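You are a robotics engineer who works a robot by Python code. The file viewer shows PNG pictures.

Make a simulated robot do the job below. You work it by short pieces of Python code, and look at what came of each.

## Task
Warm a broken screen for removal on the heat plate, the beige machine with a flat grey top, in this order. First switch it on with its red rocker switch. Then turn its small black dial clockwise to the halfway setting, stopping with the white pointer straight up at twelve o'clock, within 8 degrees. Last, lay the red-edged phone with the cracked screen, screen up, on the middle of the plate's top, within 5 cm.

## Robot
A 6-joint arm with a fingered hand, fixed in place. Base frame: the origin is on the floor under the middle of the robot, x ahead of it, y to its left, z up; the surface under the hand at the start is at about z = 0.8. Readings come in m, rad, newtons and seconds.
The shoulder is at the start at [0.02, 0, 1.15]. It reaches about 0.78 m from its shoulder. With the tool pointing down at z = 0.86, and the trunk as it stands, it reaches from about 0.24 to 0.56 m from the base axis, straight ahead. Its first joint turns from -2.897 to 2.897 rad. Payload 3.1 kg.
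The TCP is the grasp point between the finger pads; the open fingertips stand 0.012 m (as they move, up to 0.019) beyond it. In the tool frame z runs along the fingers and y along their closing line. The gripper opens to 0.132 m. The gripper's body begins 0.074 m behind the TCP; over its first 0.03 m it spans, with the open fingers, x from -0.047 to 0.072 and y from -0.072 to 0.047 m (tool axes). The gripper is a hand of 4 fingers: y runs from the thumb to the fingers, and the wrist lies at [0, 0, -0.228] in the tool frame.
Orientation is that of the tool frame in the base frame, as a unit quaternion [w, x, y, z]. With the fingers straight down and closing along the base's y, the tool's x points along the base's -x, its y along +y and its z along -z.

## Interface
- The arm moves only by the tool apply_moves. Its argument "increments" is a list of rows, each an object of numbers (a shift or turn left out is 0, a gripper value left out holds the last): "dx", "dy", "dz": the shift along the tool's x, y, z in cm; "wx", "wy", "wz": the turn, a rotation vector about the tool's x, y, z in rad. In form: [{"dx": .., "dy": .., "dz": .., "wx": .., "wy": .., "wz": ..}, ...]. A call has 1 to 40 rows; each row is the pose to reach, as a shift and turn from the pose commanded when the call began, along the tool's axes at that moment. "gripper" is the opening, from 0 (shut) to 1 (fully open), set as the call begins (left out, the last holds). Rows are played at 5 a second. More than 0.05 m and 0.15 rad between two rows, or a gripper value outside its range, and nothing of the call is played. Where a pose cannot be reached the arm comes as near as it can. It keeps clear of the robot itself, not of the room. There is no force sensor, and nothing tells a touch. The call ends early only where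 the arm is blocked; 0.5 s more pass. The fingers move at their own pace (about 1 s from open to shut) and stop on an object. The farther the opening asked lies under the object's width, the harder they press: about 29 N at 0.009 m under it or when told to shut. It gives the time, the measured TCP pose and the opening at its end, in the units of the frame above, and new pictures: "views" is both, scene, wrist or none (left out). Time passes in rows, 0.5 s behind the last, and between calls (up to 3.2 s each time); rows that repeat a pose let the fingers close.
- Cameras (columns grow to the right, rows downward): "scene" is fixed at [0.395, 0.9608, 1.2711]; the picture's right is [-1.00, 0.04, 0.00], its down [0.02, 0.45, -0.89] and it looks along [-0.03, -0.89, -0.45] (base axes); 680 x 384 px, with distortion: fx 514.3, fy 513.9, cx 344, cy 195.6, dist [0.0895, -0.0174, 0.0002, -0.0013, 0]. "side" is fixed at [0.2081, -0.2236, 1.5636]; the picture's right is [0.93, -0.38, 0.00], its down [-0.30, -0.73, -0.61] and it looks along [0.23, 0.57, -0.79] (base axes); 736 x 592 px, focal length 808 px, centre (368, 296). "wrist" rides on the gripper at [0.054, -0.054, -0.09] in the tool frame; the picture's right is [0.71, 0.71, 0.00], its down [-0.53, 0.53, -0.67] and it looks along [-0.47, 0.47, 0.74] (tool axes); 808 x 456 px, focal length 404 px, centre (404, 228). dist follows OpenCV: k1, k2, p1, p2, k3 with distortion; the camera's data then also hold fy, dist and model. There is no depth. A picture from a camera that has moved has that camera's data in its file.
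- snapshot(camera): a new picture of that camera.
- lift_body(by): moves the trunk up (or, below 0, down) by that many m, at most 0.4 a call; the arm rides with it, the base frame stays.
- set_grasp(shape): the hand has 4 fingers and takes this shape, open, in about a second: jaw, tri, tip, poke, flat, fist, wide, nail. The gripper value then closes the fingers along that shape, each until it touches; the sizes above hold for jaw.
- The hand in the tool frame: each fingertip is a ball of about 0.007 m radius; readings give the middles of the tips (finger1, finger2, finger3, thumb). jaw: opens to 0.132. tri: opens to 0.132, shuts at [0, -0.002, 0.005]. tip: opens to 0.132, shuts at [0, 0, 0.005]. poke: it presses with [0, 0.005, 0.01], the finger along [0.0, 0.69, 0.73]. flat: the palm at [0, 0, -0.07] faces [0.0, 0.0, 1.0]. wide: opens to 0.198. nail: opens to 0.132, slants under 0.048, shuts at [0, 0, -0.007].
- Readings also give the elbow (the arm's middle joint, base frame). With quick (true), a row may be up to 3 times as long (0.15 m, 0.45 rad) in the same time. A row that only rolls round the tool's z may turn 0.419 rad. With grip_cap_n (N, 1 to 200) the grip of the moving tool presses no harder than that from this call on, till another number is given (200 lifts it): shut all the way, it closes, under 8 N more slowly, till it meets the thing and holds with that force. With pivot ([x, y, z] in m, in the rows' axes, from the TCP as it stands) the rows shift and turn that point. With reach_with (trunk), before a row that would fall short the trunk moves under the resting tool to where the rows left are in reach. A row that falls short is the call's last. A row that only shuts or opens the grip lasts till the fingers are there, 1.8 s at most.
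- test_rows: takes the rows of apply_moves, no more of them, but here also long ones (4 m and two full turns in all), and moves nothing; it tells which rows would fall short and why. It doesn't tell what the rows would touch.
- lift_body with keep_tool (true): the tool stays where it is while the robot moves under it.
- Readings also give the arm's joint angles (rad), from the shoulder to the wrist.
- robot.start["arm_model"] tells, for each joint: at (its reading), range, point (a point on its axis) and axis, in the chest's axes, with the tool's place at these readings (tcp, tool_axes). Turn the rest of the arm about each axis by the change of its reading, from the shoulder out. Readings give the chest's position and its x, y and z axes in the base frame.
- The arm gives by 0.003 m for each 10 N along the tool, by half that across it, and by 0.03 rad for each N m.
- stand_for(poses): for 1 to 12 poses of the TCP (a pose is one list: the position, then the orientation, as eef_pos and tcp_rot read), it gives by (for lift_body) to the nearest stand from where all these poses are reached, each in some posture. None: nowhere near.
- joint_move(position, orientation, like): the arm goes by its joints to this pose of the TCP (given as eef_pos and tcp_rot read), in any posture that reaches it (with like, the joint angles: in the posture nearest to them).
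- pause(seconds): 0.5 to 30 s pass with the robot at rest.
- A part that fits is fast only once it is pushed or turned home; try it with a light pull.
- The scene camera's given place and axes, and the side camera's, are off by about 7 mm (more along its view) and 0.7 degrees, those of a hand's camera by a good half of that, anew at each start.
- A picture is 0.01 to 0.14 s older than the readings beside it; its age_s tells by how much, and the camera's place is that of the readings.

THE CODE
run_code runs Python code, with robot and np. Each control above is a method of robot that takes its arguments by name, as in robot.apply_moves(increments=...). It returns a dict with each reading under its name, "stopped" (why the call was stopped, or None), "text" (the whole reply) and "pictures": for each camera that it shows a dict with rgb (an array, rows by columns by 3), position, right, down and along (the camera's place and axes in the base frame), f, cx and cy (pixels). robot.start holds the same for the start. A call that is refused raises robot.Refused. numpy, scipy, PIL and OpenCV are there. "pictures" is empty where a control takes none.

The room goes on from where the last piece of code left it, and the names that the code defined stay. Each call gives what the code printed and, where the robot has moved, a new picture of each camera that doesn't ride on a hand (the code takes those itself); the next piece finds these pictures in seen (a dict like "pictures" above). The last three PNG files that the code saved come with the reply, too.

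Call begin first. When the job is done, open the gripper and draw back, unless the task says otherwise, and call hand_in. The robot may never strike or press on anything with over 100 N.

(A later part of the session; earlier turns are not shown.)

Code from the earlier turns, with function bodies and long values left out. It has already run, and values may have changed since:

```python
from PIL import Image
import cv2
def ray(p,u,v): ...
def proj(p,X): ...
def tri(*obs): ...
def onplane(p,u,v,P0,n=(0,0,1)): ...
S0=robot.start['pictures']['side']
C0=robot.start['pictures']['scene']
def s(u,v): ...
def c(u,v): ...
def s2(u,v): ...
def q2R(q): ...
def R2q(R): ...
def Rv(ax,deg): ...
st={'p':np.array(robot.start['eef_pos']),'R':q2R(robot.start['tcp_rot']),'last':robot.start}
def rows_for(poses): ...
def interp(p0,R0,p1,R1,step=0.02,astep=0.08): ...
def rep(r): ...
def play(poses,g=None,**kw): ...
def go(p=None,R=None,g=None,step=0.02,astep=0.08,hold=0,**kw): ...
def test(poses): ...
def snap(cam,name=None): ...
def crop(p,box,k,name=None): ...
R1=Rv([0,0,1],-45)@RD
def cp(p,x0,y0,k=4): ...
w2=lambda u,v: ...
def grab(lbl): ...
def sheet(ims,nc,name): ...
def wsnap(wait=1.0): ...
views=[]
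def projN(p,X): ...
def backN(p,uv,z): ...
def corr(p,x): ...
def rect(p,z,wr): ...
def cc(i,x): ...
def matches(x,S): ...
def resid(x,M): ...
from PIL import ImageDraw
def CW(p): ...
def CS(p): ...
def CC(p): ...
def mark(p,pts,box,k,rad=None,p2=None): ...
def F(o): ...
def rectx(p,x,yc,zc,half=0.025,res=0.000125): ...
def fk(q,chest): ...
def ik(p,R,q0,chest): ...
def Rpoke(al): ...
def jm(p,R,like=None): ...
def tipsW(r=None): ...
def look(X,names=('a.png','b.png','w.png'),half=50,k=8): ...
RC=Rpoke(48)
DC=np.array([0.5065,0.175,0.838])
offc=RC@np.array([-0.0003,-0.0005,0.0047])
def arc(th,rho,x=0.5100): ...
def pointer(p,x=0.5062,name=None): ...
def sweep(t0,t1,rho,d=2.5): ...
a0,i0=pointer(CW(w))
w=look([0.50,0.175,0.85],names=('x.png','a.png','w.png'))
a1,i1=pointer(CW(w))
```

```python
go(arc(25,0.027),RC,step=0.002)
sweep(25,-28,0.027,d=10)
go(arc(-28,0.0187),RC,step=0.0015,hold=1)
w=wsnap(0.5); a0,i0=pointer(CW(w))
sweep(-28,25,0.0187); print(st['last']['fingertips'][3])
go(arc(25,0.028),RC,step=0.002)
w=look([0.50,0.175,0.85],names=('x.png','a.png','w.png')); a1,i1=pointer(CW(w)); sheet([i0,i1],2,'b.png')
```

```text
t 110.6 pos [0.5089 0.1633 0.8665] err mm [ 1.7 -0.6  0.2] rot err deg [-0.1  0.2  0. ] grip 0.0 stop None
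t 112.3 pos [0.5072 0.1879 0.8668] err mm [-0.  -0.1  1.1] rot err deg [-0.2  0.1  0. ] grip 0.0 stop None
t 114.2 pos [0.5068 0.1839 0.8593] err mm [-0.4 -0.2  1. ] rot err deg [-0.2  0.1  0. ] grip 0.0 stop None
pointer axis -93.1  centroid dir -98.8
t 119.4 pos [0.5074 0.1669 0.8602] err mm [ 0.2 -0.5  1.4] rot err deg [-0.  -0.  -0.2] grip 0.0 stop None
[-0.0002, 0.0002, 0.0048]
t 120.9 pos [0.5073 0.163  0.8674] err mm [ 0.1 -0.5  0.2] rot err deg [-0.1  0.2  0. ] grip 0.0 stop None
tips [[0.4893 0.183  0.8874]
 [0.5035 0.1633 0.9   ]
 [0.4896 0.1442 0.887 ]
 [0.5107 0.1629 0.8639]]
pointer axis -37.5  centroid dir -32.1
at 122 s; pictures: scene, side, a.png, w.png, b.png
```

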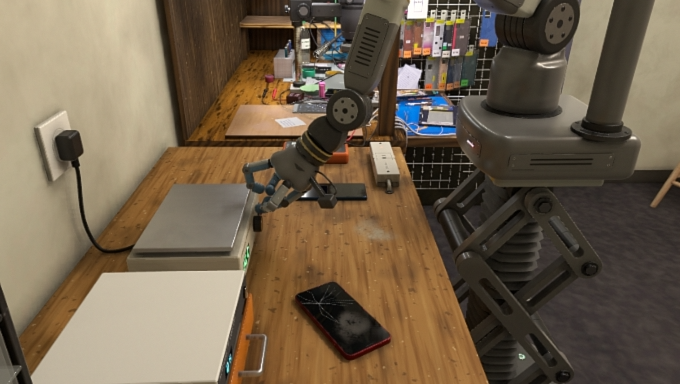

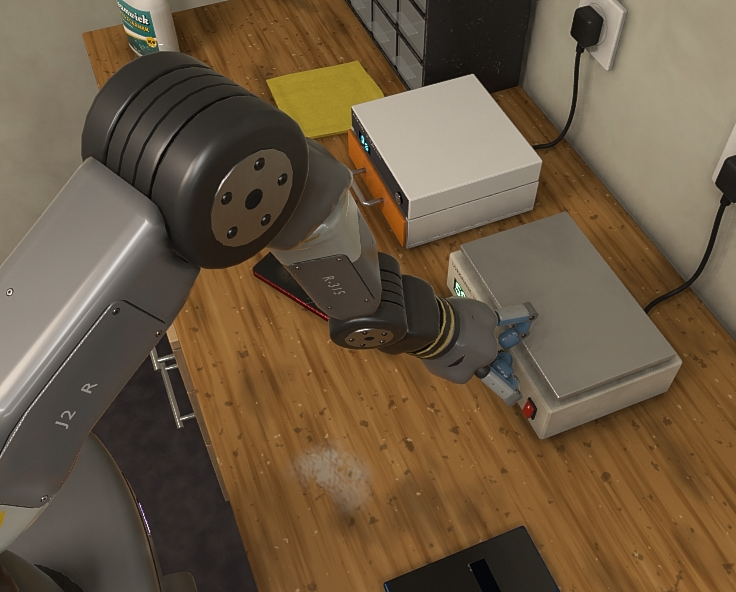

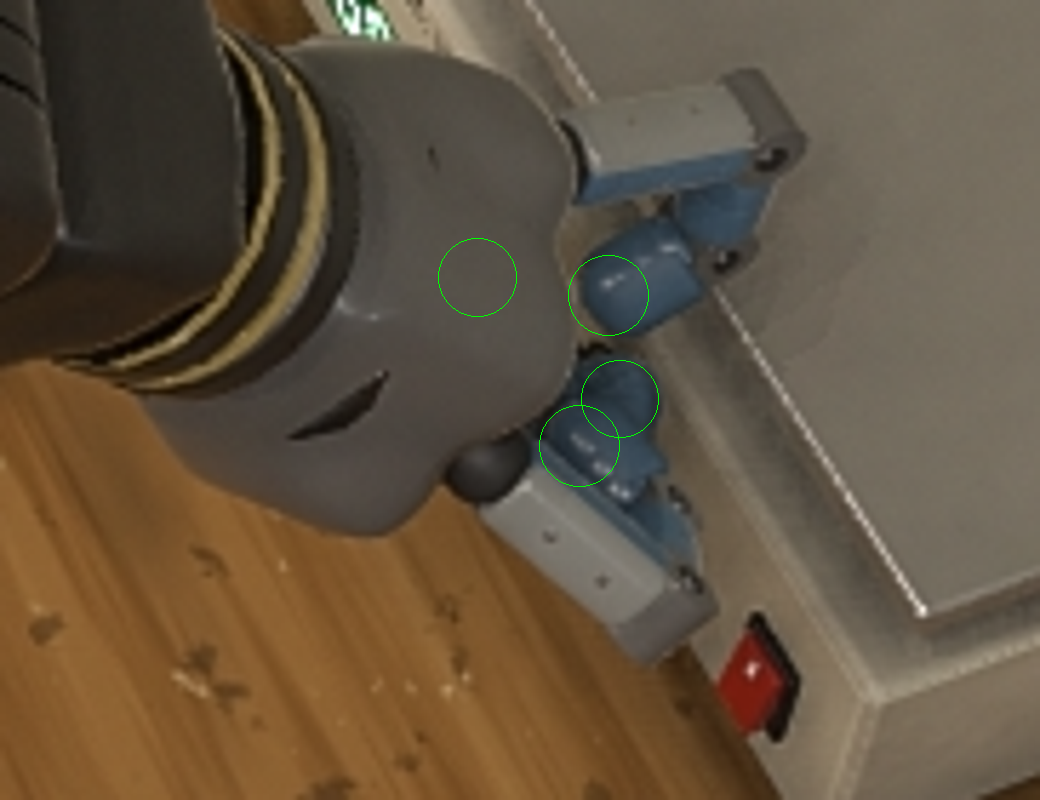

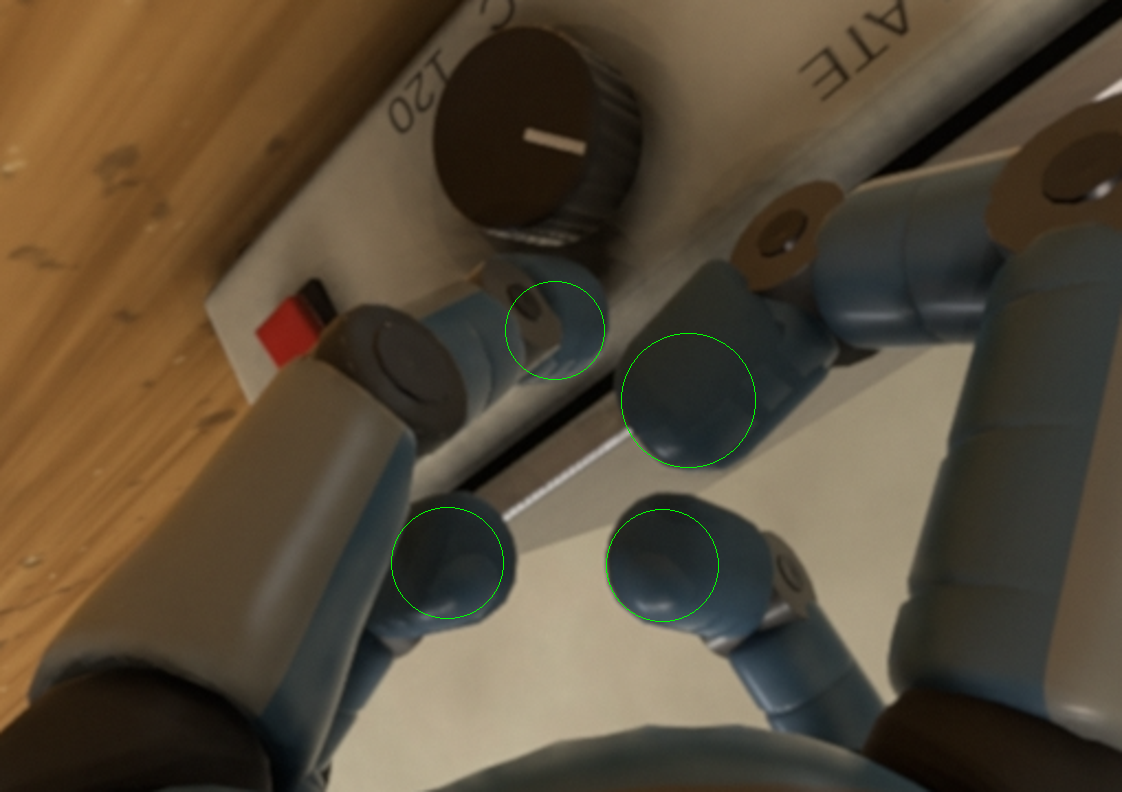

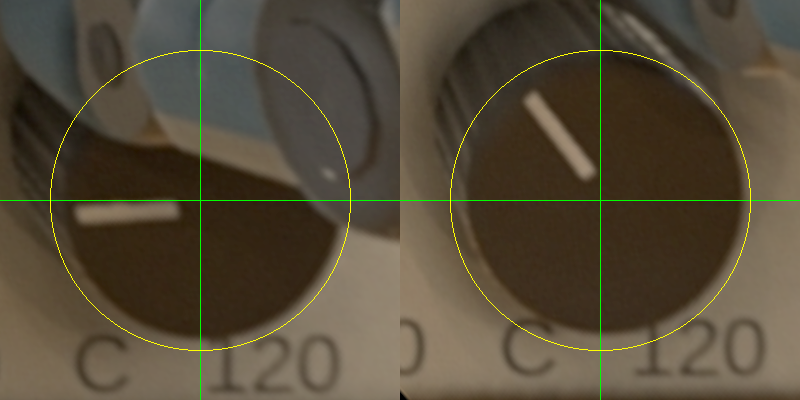

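```python
sweep(25,-12,0.028,d=10)
go(arc(-12,0.0187),RC,step=0.0015,hold=1)
sweep(-12,15,0.0187); print(st['last']['fingertips'][3])
w=wsnap(0.6); a0,i0=pointer(CW(w)); i0.resize((600,600)).save('b.png'); Image.fromarray(w['rgb']).save('w.png')
```

```text
t 122.6 pos [0.5056 0.1812 0.871 ] err mm [-1.6  0.1  1.8] rot err deg [-0.1  0.2  0. ] grip 0.0 stop None
t 124.5 pos [0.5066 0.1793 0.8619] err mm [-0.6  0.1  1.8] rot err deg [-0.2  0.1  0. ] grip 0.0 stop None
t 127.0 pos [0.5079 0.1703 0.861 ] err mm [ 0.7 -0.2  1.1] rot err deg [-0.2  0.1  0. ] grip 0.0 stop None
[0.0004, 0.0014, 0.0048]
pointer axis -23.7  centroid dir -21.8
at 128 s; pictures: scene, side, b.png, w.png
```

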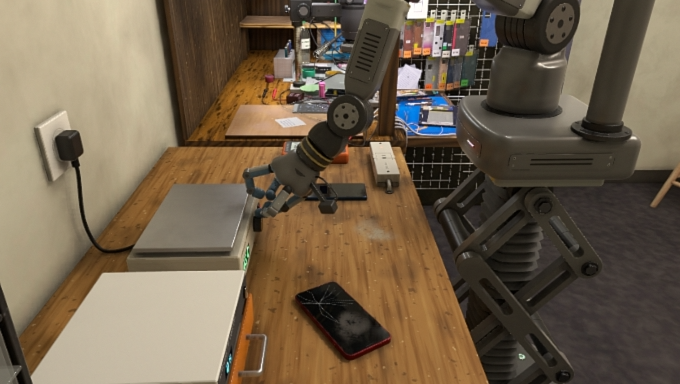

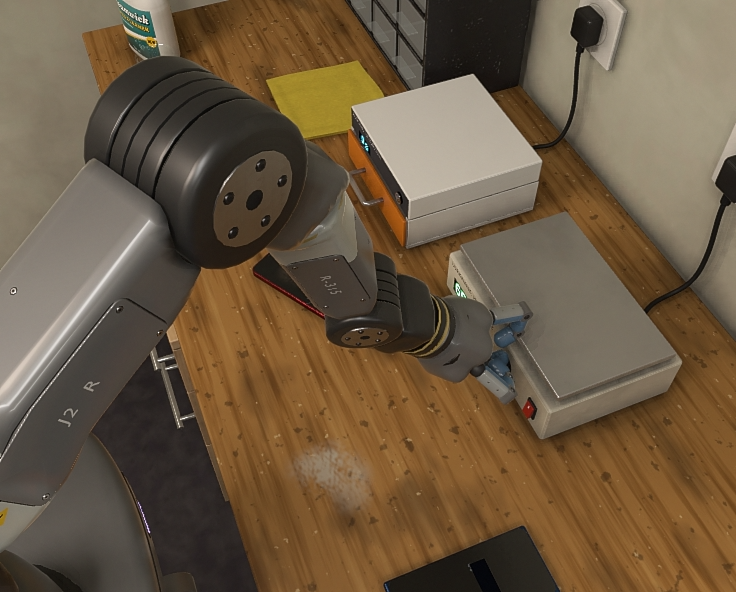

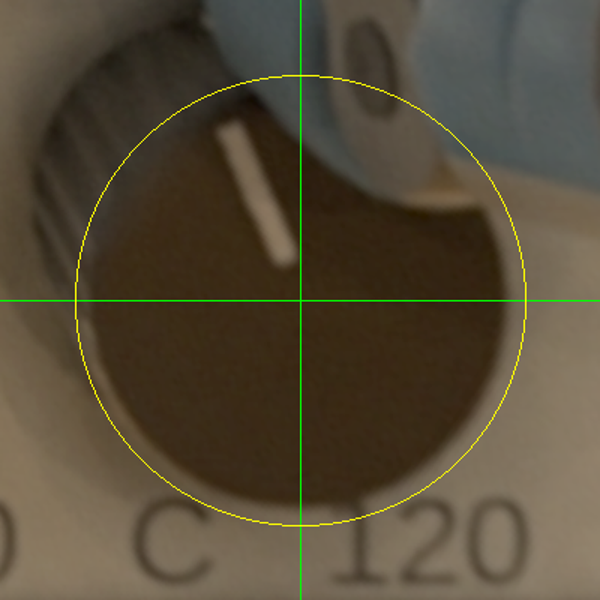

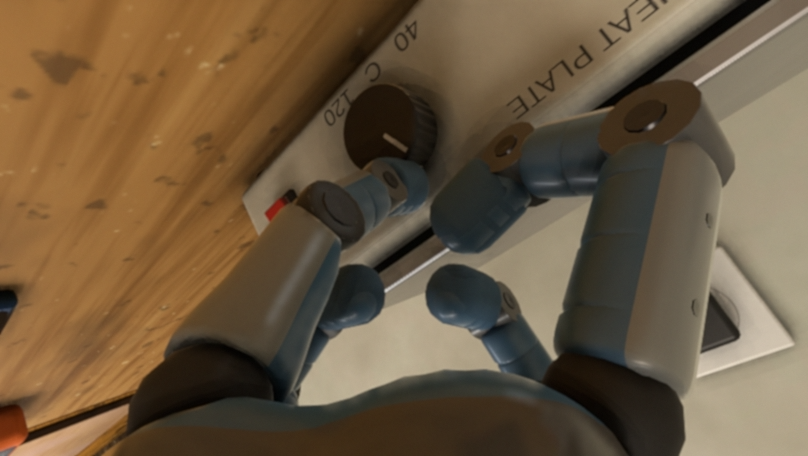

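```python
th=15; ims=[]
go(arc(th,0.0182),RC,step=0.001)
for k in range(3):
    d=min(7,max(2,-a0/1.5))
    sweep(th,th+d,0.0182,d=2); th+=d
    w=wsnap(0.6); a0,i0=pointer(CW(w)); ims.append(i0); print(th)
    if a0>-3: break
sheet(ims,3,'b.png')
```

```text
t 128.3 pos [0.5078 0.1701 0.8609] err mm [ 0.6 -0.5  1.5] rot err deg [ 0.  -0.1 -0. ] grip 0.0 stop None
t 129.1 pos [0.5067 0.169  0.8607] err mm [-0.5  0.5  2. ] rot err deg [ 0.  -0.1 -0. ] grip 0.0 stop None
pointer axis -17.2  centroid dir -3.5
22
t 131.0 pos [0.507  0.1659 0.8604] err mm [-0.2 -0.6  2.7] rot err deg [-0.  -0.2 -0.1] grip 0.0 stop None
pointer axis -5.8  centroid dir -1.5
29
t 132.4 pos [0.5077 0.165  0.8605] err mm [ 0.5 -0.4  3.4] rot err deg [-0.1 -0.3 -0.1] grip 0.0 stop None
pointer axis 1.1  centroid dir -1.2
32.880780753002526
at 133 s; pictures: scene, side, b.png
```

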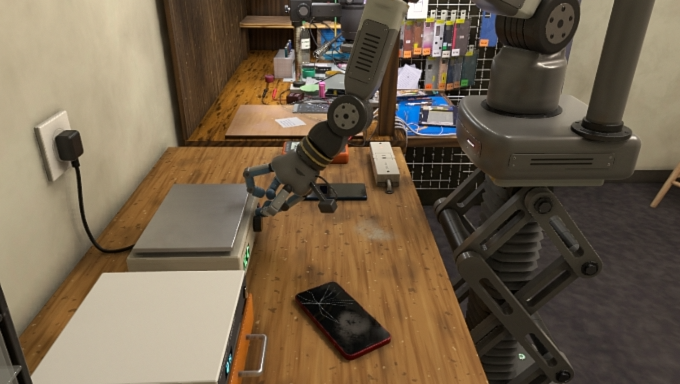

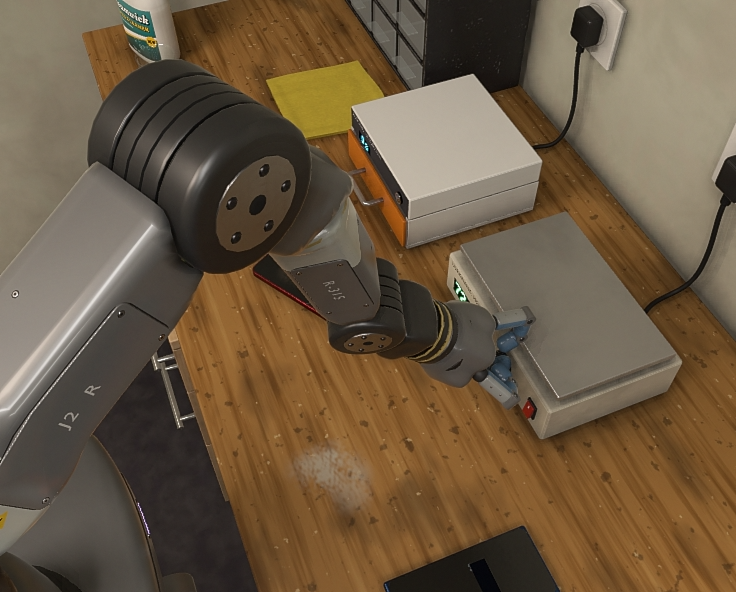

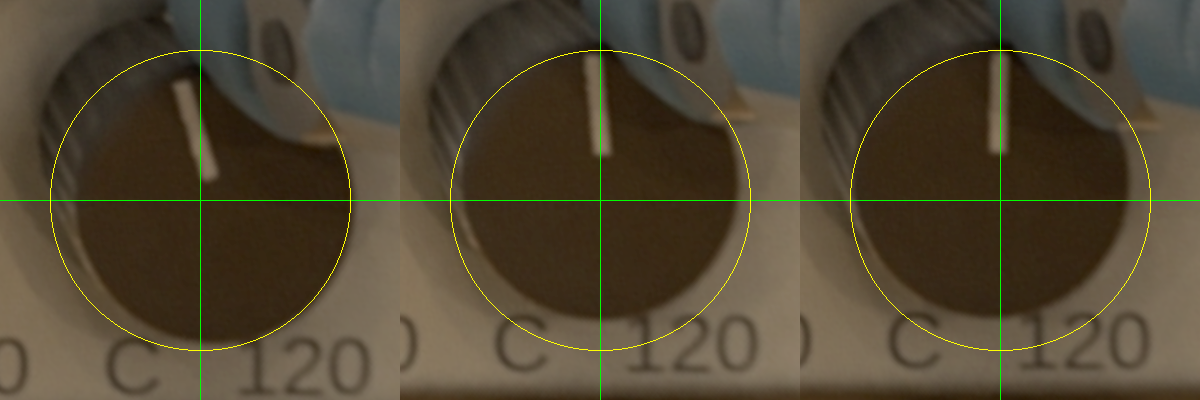

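```python
go(arc(th,0.029),RC,step=0.0015)
w=wsnap(0.6); a0,i0=pointer(CW(w))
go(st['p']+[-0.04,0,0.005],RC,step=0.01)
go([0.45,0.14,0.86],RC,step=0.01)
w=wsnap(0.8); a1,i1=pointer(CW(w)); Image.fromarray(w['rgb']).save('w.png')
sheet([i0,i1],2,'b.png')
```

```text
t 135.0 pos [0.5077 0.1595 0.8664] err mm [ 0.5 -0.1  0.2] rot err deg [-0.1 -0.  -0. ] grip 0.0 stop None
pointer axis 9.7  centroid dir 4.3
t 137.0 pos [0.4674 0.1596 0.8723] err mm [0.2 0.  1.1] rot err deg [-0.1 -0.  -0. ] grip 0.0 stop None
t 138.0 pos [0.4513 0.1401 0.8605] err mm [1.3 0.1 0.5] rot err deg [-0.1 -0.  -0. ] grip 0.0 stop None
pointer axis 9.3  centroid dir 11.1
at 139 s; pictures: scene, side, w.png, b.png
```

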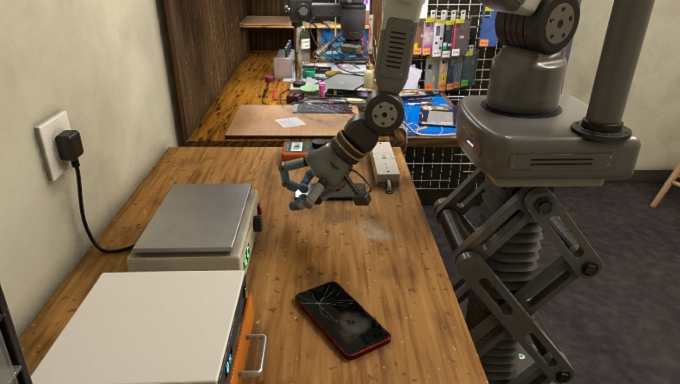

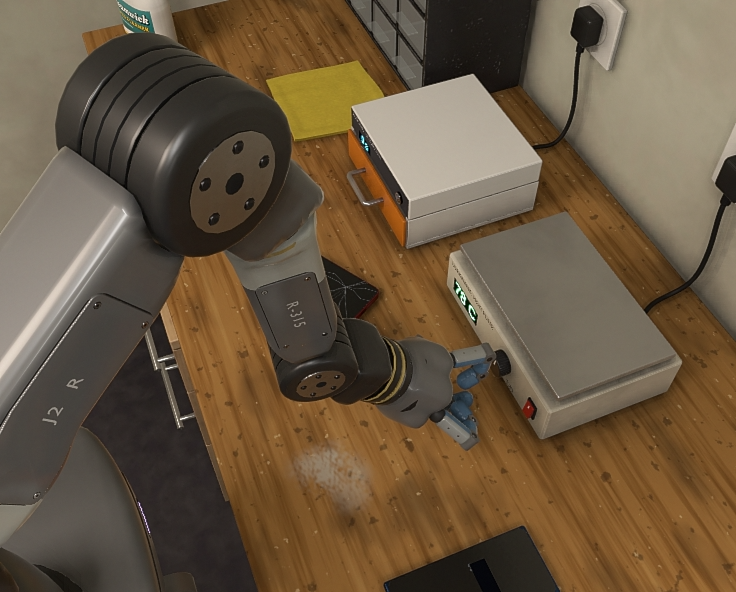

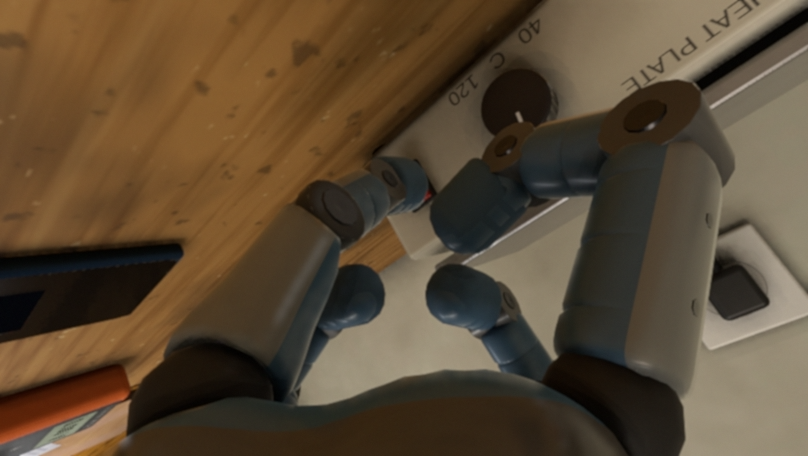

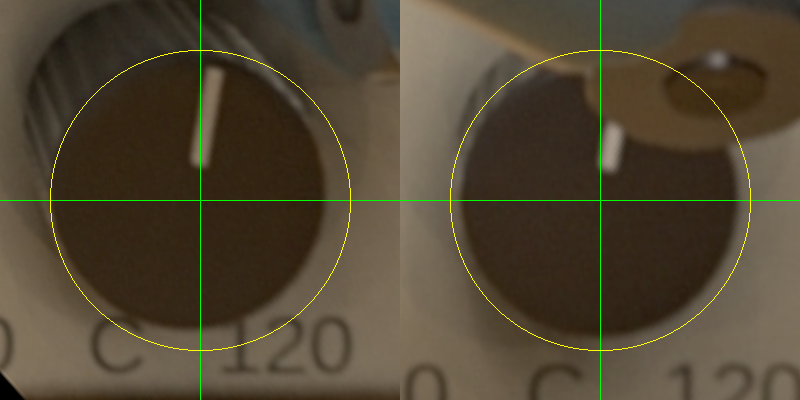

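```python
th=10; ims=[]
go(arc(th,0.029,0.47),RC,step=0.01)
go(arc(th,0.028),RC,step=0.006)
go(arc(th,0.0185),RC,step=0.0015,hold=1)
w=wsnap(0.6); a0,i0=pointer(CW(w)); ims.append(i0)
for k in range(5):
    d=min(6,max(2,a0/1.6))
    sweep(th,th-d,0.0185,d=2); th-=d
    w=wsnap(0.6); a0,i0=pointer(CW(w)); ims.append(i0); print(th)
    if a0<3: break
go(st['p']+[0,0,0.010],RC,step=0.0015)
w=wsnap(0.6); a0,i0=pointer(CW(w)); ims.append(i0)
sheet(ims,4,'b.png')
```

```text
t 140.0 pos [0.4667 0.1714 0.8694] err mm [-0.5  1.1 -1. ] rot err deg [-0.1  0.1 -0. ] grip 0.0 stop None
t 141.7 pos [0.5082 0.1698 0.8688] err mm [ 1.  -0.6 -0.6] rot err deg [-0.1  0.1 -0. ] grip 0.0 stop None
t 143.6 pos [0.5073 0.1724 0.862 ] err mm [0.1 0.3 2. ] rot err deg [-0.1 -0.1  0.2] grip 0.0 stop None
pointer axis 7.9  centroid dir 21.8
t 145.1 pos [0.5089 0.1743 0.8618] err mm [1.7 0.6 1.5] rot err deg [-0.1 -0.  -0. ] grip 0.0 stop None
pointer axis 0.1  centroid dir 13.2
5.077714489984281
t 147.5 pos [0.506  0.1734 0.8714] err mm [-1.2 -0.3  1.1] rot err deg [ 0.   0.1 -0. ] grip 0.0 stop None
pointer axis 0.4  centroid dir 11.6
at 148 s; pictures: scene, side, b.png
```

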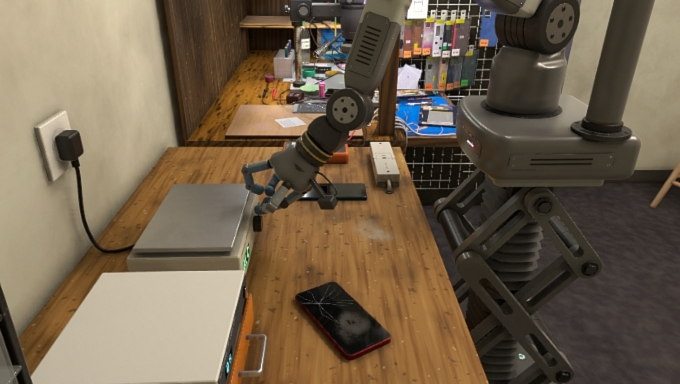

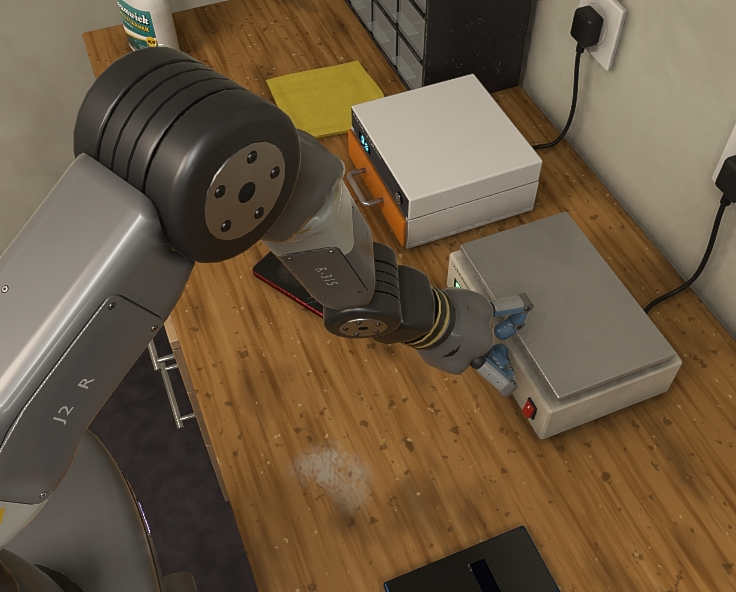

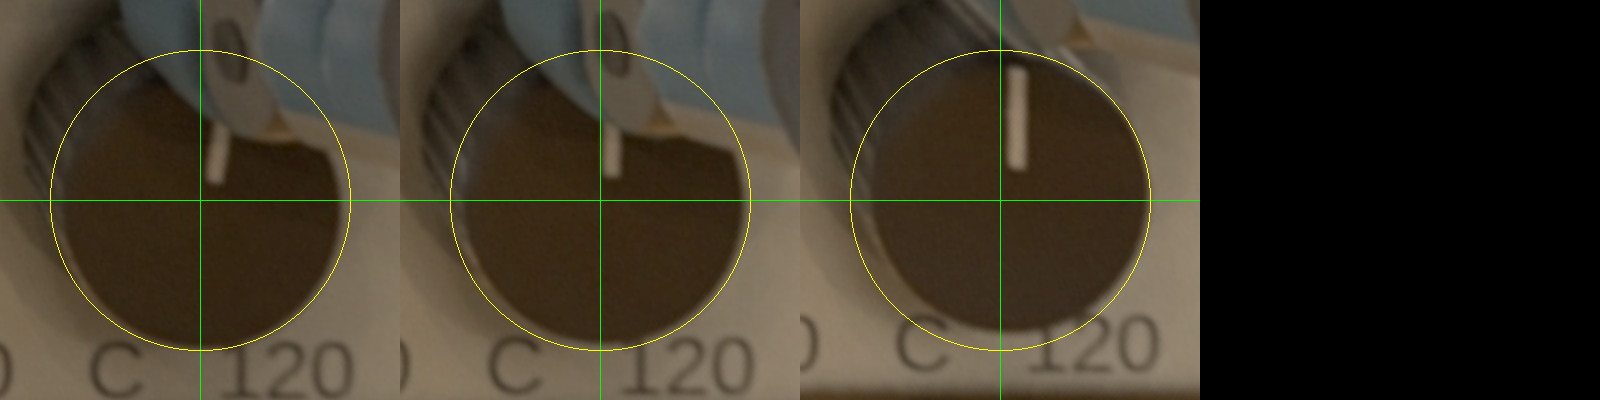

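```python
go(st['p']+[-0.045,0,0.01],RC,step=0.01)
go([0.45,0.175,0.99],RC)
ch=np.array(st['last']['chest position'])
qq,e=ik(np.array([0.41,0.175,1.0]),R1,[-0.44,0.6,0,1.7,0,0.8,-0.35],ch); print(qq)
jm([0.41,0.175,1.0],R1,qq)
st['last']=robot.set_grasp(shape='jaw'); go(g=1.0,hold=1)
go([0.41,0.175,0.885],R1)
w=wsnap(); a0,i0=pointer(CW(w)); Image.fromarray(w['rgb']).rotate(180).save('a.png')
RK=Rv([0,0,1],30.5)@R1
go([0.376,0.385,0.93],RK)
P1=wsnap(); Image.fromarray(P1['rgb']).save('w.png')
```

```text
t 149.5 pos [0.4621 0.1737 0.8818] err mm [-0.1  0.   1.5] rot err deg [-0.1  0.   0. ] grip 0.0 stop None
t 151.3 pos [0.4495 0.1754 0.9894] err mm [-0.5  0.4 -0.6] rot err deg [-0.1  0.2  0. ] grip 0.0 stop None
[-0.4236  0.6192  0.      1.5609 -0.0019  0.9626 -0.3607]
t 153.4 pos [0.411  0.1757 0.9991] err mm [ 1.   0.7 -0.9] rot err deg [ 0.1 -0.  -0.1] grip 0.0 stop None
[-0.419, 0.611, 0.0, 1.567, 0.003, 0.962, -0.367] [0.1893, 0.0781, 1.3555] [0.0007, 0.0015, 1.1496]
t 154.8 pos [0.4111 0.1756 0.999 ] err mm [ 1.1  0.6 -1. ] rot err deg [ 0.1 -0.  -0.1] grip 0.1306 stop None
t 156.4 pos [0.41   0.1755 0.8848] err mm [ 0.   0.5 -0.2] rot err deg [ 0.1  0.1 -0.1] grip 0.1307 stop None
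pointer axis 0.3  centroid dir -3.5
t 160.0 pos [0.3762 0.3844 0.9293] err mm [ 0.2 -0.6 -0.7] rot err deg [-0.4 -0.1 -0.1] grip 0.1307 stop None
at 161 s; pictures: scene, side, a.png, w.png
```

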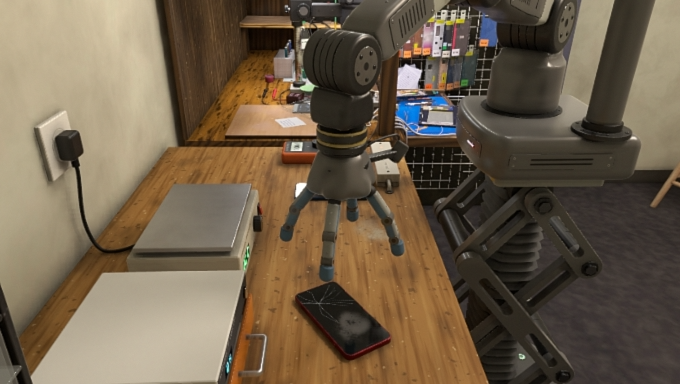

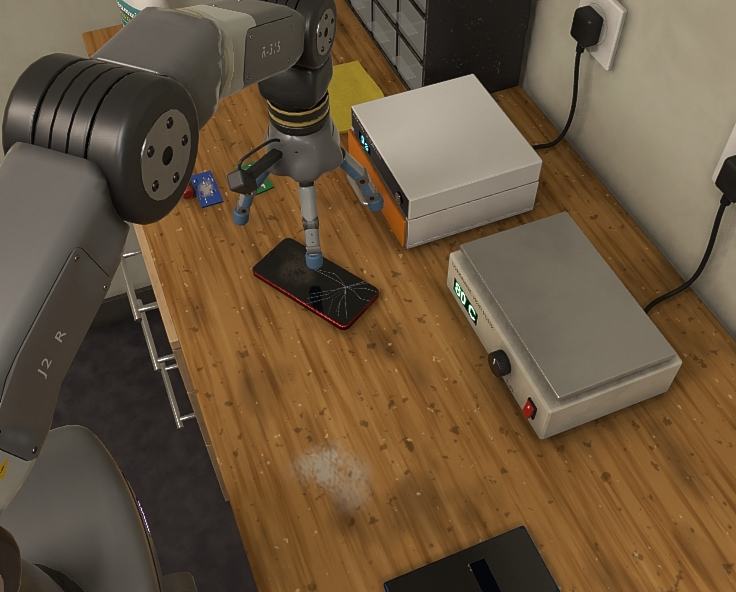

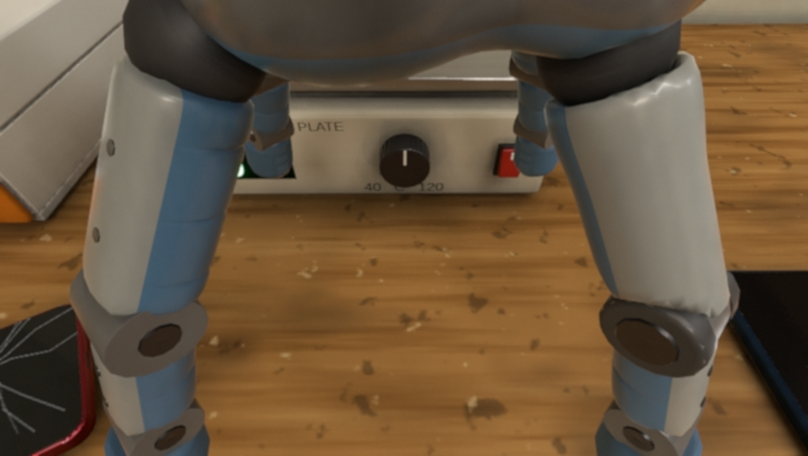

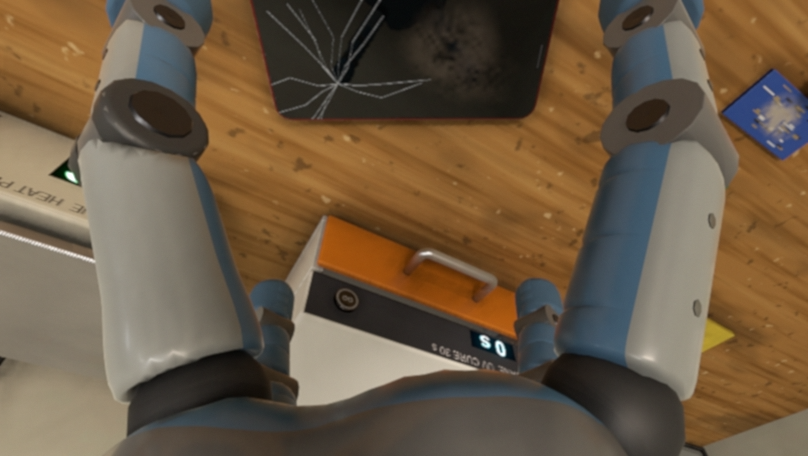

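```python
nS=np.array([np.cos(np.radians(30.5)),np.sin(np.radians(30.5)),0]); nL=np.array([-nS[1],nS[0],0])
go(np.array([0.376,0.385,0.90])-0.07*nS,RK)
P2=wsnap()
def rectz(p,c,ang,hx=0.06,hy=0.1,res=0.0003,box=(0.0355,0.075)):
    e1=np.array([np.cos(np.radians(ang)),np.sin(np.radians(ang)),0]); e2=np.array([-e1[1],e1[0],0])
    a=np.arange(-hy,hy,res); b=np.arange(-hx,hx,res); A,B=np.meshgrid(a,b)
    X=np.array(c)-A[...,None]*e2-B[...,None]*e1; uv=projN(p,X).astype(np.float32)
    im=Image.fromarray(cv2.remap(p['rgb'],uv[...,0],uv[...,1],cv2.INTER_CUBIC)); d=ImageDraw.Draw(im)
    d.rectangle([(hy-box[1])/res,(hx-box[0])/res,(hy+box[1])/res,(hx+box[0])/res],outline='lime'); return im
PC=np.array([0.376,0.385,0.809])
sheet([rectz(p,PC,30.5) for p in (CW(P1),CW(P2),CW(views[0]),CW(views[9]),CS(S0),CC(C0))],2,'a.png')
Image.fromarray(P2['rgb']).save('w.png')
for be,x in ((0,0.535),(5,0.555),(5,0.56),(8,0.568),(8,0.573),(15,0.59),(20,0.61)):
    r=robot.test_rows(increments=rows_for([([0.45,0.18,0.95],R1),([x,0.175,0.889],Rv([0,1,0],-be)@R1)])); print(be,x,r['text'][:230].split('fingertips')[0])
```

```text
t 162.2 pos [0.3159 0.3498 0.9   ] err mm [0.2 0.3 0. ] rot err deg [-0.2 -0.1 -0.2] grip 0.1307 stop None
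0 0.535 every row is in reach

5 0.555 every row is in reach

5 0.56 every row is in reach

8 0.568 every row is in reach

8 0.573 every row is in reach

15 0.59 every row is in reach

20 0.61 every row is in reach
at 163 s; pictures: scene, side, a.png, w.png
```

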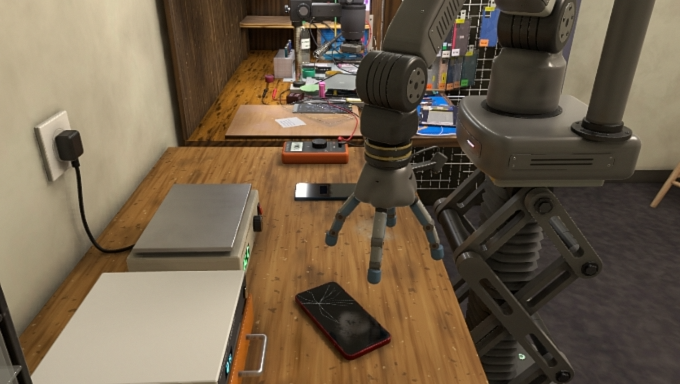

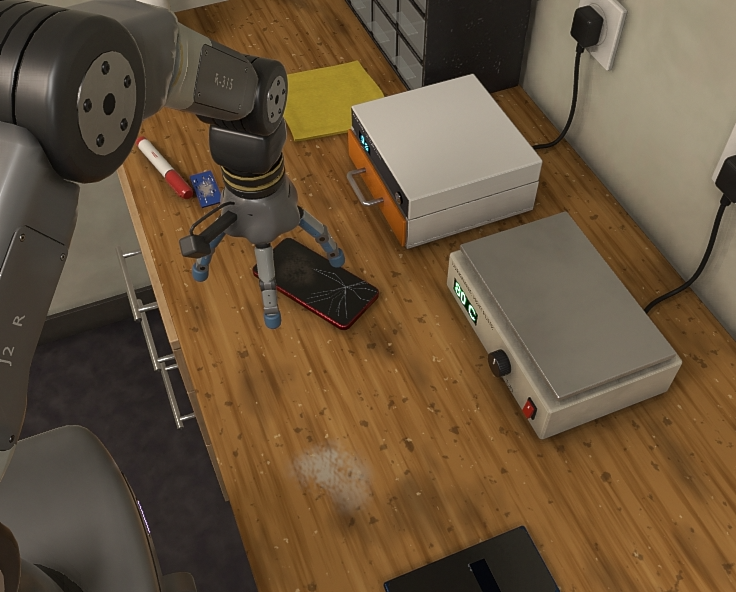

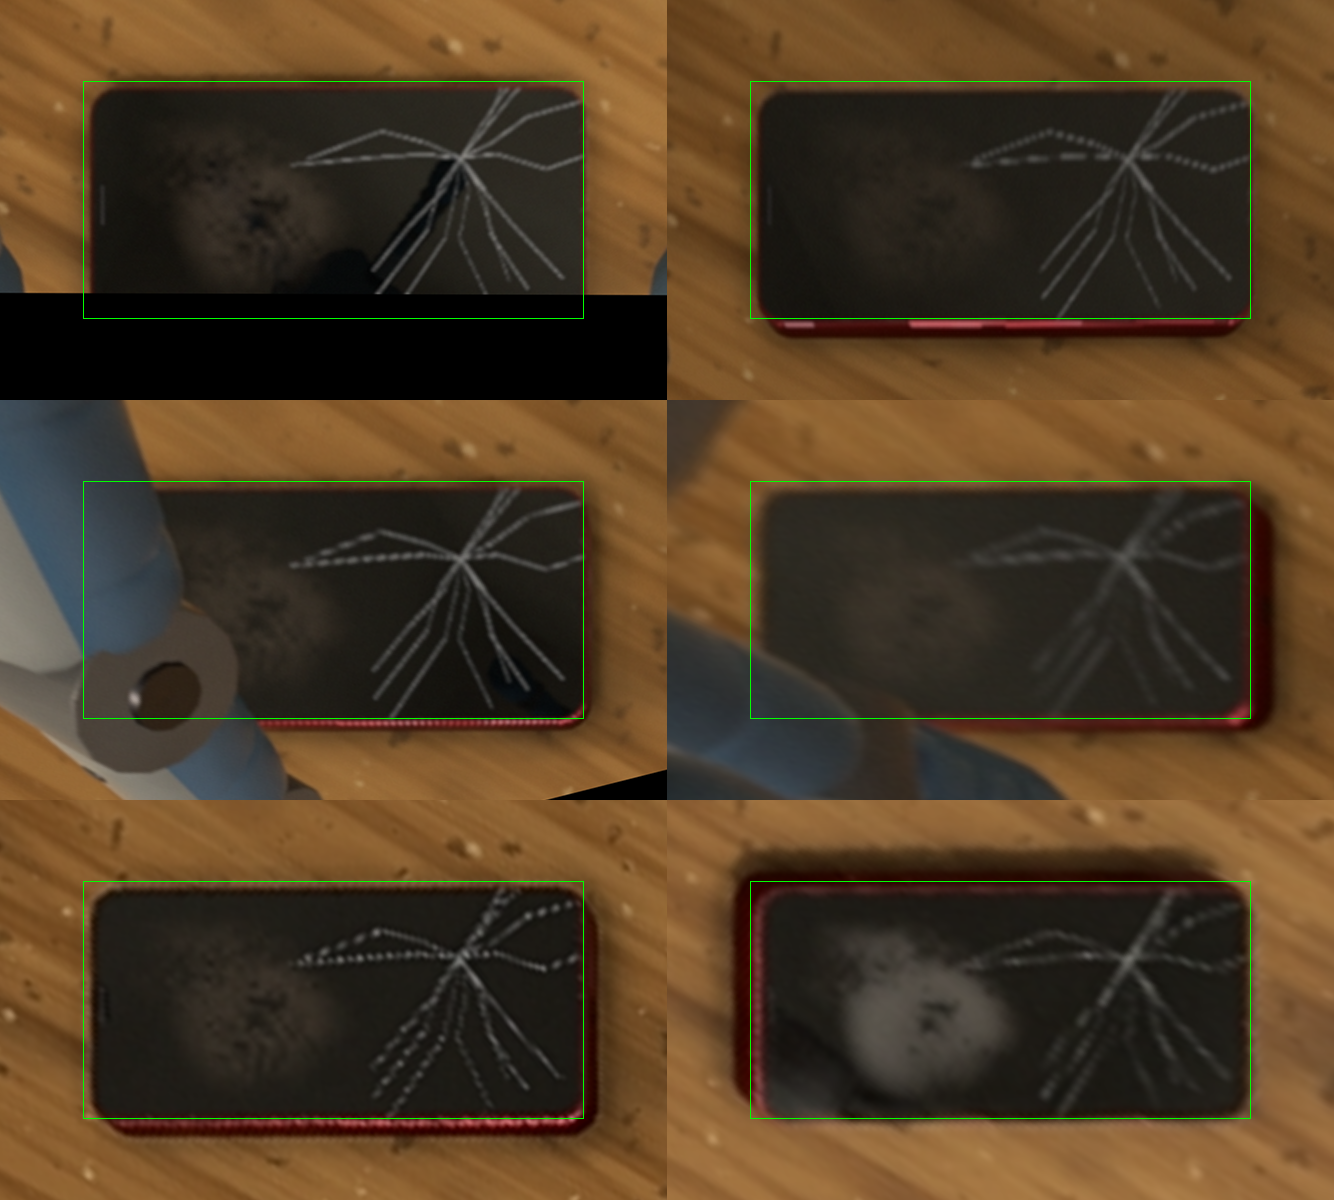

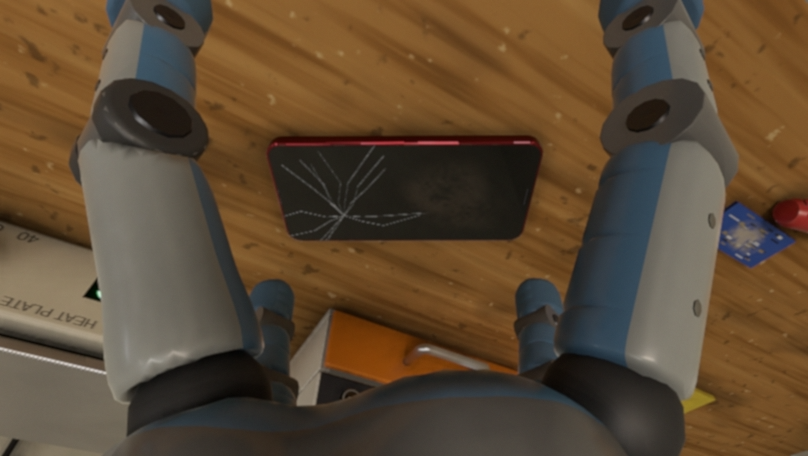

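```python
PC=np.array([0.3752,0.3834,0.809]); G=PC-0.008*nL
go([G[0],G[1],0.87],RK,g=0.96)
go([G[0],G[1],0.826],RK,step=0.008,hold=1)
print(st['last']['fingertips'])
w=look([G[0],G[1],0.83],half=60,k=7)
T=tipsW(); print('lateral',(T-PC)@nS,'along',(T-PC)@nL)
```

```text
t 164.5 pos [0.3799 0.3758 0.8696] err mm [ 0.6 -0.7 -0.4] rot err deg [-0.3  0.2 -0.2] grip 0.1244 stop None
t 166.2 pos [0.3791 0.3764 0.8256] err mm [-0.2 -0.1 -0.4] rot err deg [-0.3  0.2 -0.2] grip 0.1271 stop None
[[0.07, 0.0005, 0.0049], [0.0007, 0.0709, 0.0053], [-0.0702, 0.0005, 0.0049], [0.0004, -0.0704, 0.0061]]
tips [[0.3116 0.3948 0.8211]
 [0.3965 0.4453 0.8203]
 [0.4472 0.3592 0.8209]
 [0.3609 0.3086 0.8201]]
lateral [-0.049   0.0498  0.0498 -0.0503] along [ 0.0421  0.0426 -0.0574 -0.0572]
at 167 s; pictures: scene, side, a.png, b.png, w.png
```

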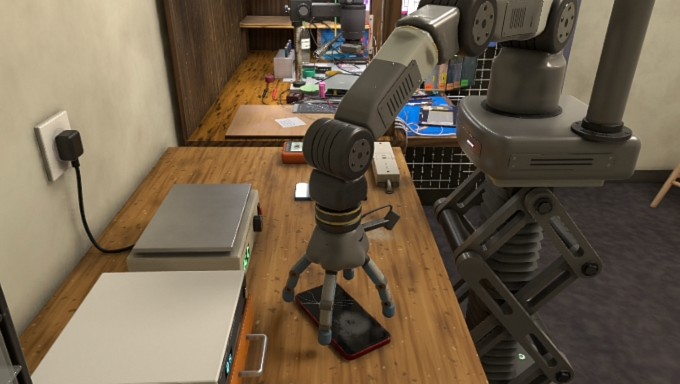

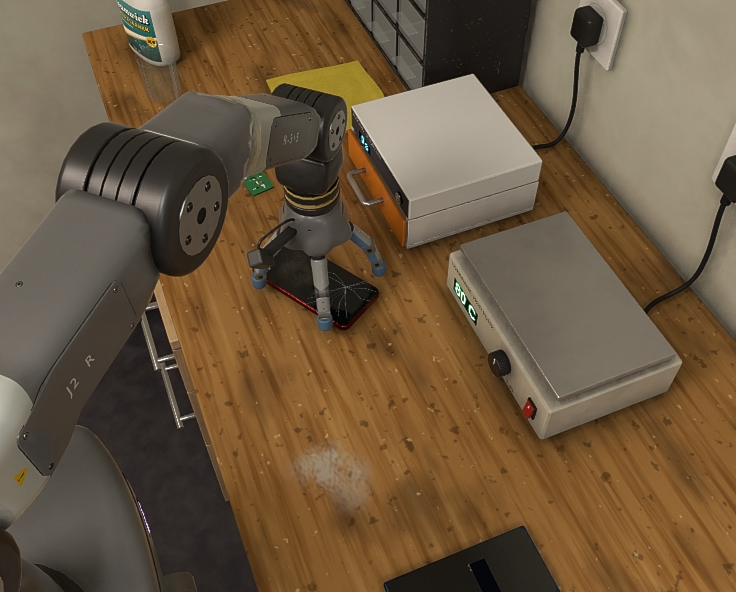

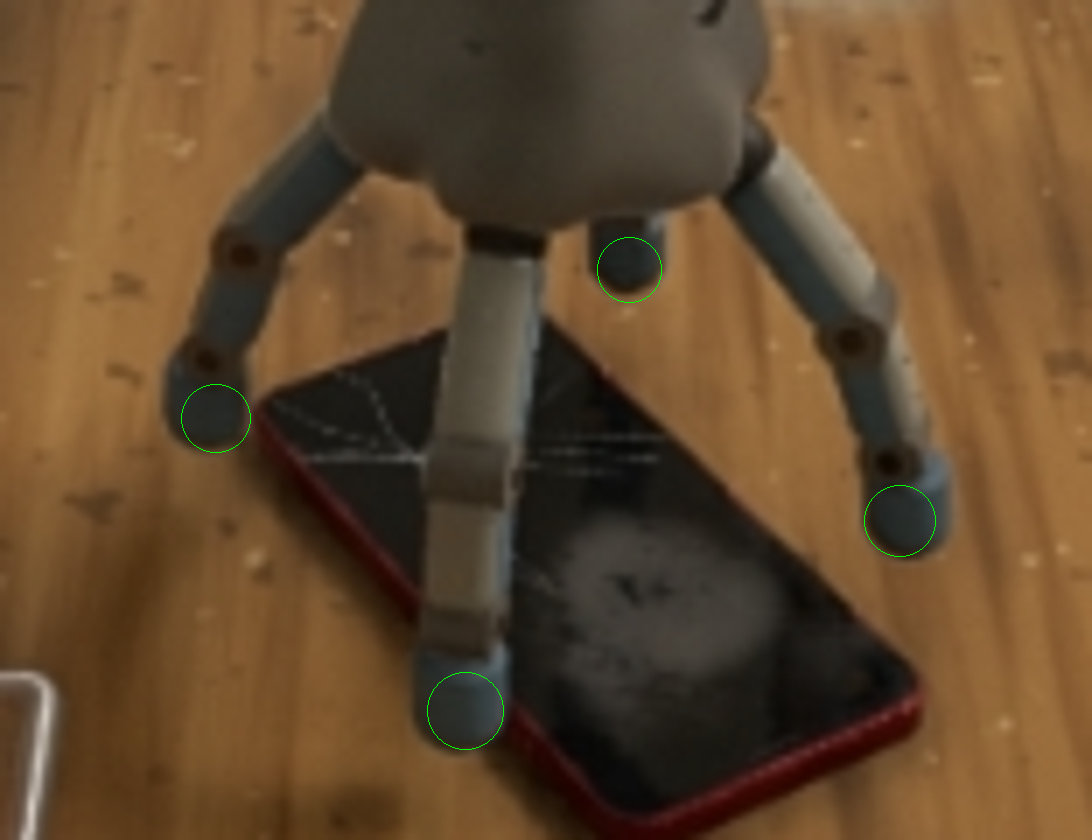

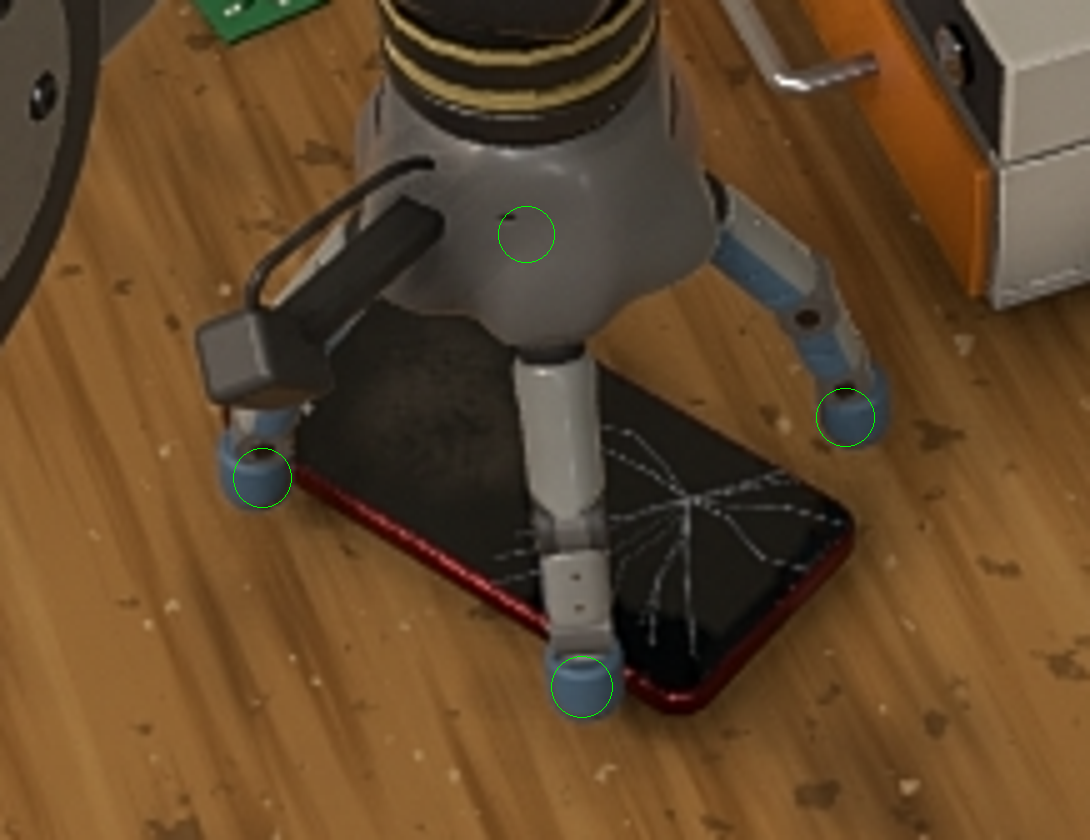

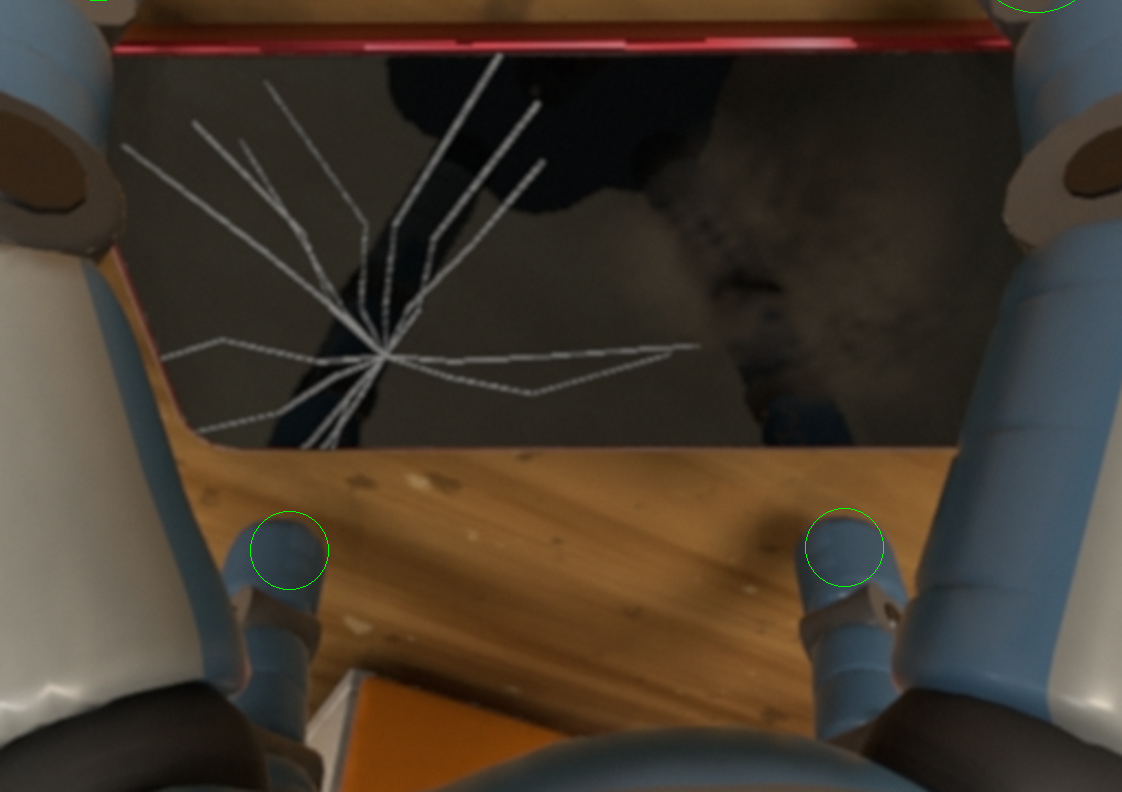

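```python
go([G[0],G[1],0.815],RK,step=0.004,hold=1)
go([G[0],G[1],0.8115],RK,step=0.002,hold=2); print(st['last']['fingertips'])
go(g=0.72,hold=6,grip_cap_n=18); print(st['last']['fingertips'])
w=look([G[0],G[1],0.83],half=60,k=7)
T=tipsW(); print('lateral',(T-PC)@nS,'along',(T-PC)@nL)
```

```text
t 167.6 pos [0.3789 0.3766 0.8157] err mm [-0.4  0.1  0.7] rot err deg [-0.2  0.1 -0.2] grip 0.1271 stop None
t 168.5 pos [0.3802 0.3759 0.8119] err mm [ 0.9 -0.6  0.4] rot err deg [-0.2  0.  -0.2] grip 0.1271 stop None
[[0.07, 0.0005, 0.0049], [0.0007, 0.0709, 0.0053], [-0.0702, 0.0005, 0.0049], [0.0004, -0.0704, 0.0061]]
t 170.4 pos [0.3801 0.3769 0.8121] err mm [0.8 0.4 0.6] rot err deg [-0.  -0.1 -0.1] grip 0.0986 stop None
[[0.056, -0.0004, 0.0046], [-0.0002, 0.0558, 0.0044], [-0.0535, -0.0004, 0.0063], [0.0004, -0.0578, 0.0056]]
tips [[0.3257 0.3905 0.8075]
 [0.3941 0.4302 0.8059]
 [0.4317 0.3629 0.806 ]
 [0.3651 0.321  0.8066]]
lateral [-0.039   0.04    0.0383 -0.0404] along [ 0.0312  0.0307 -0.0463 -0.0487]
at 171 s; pictures: scene, side, a.png, b.png, w.png
```

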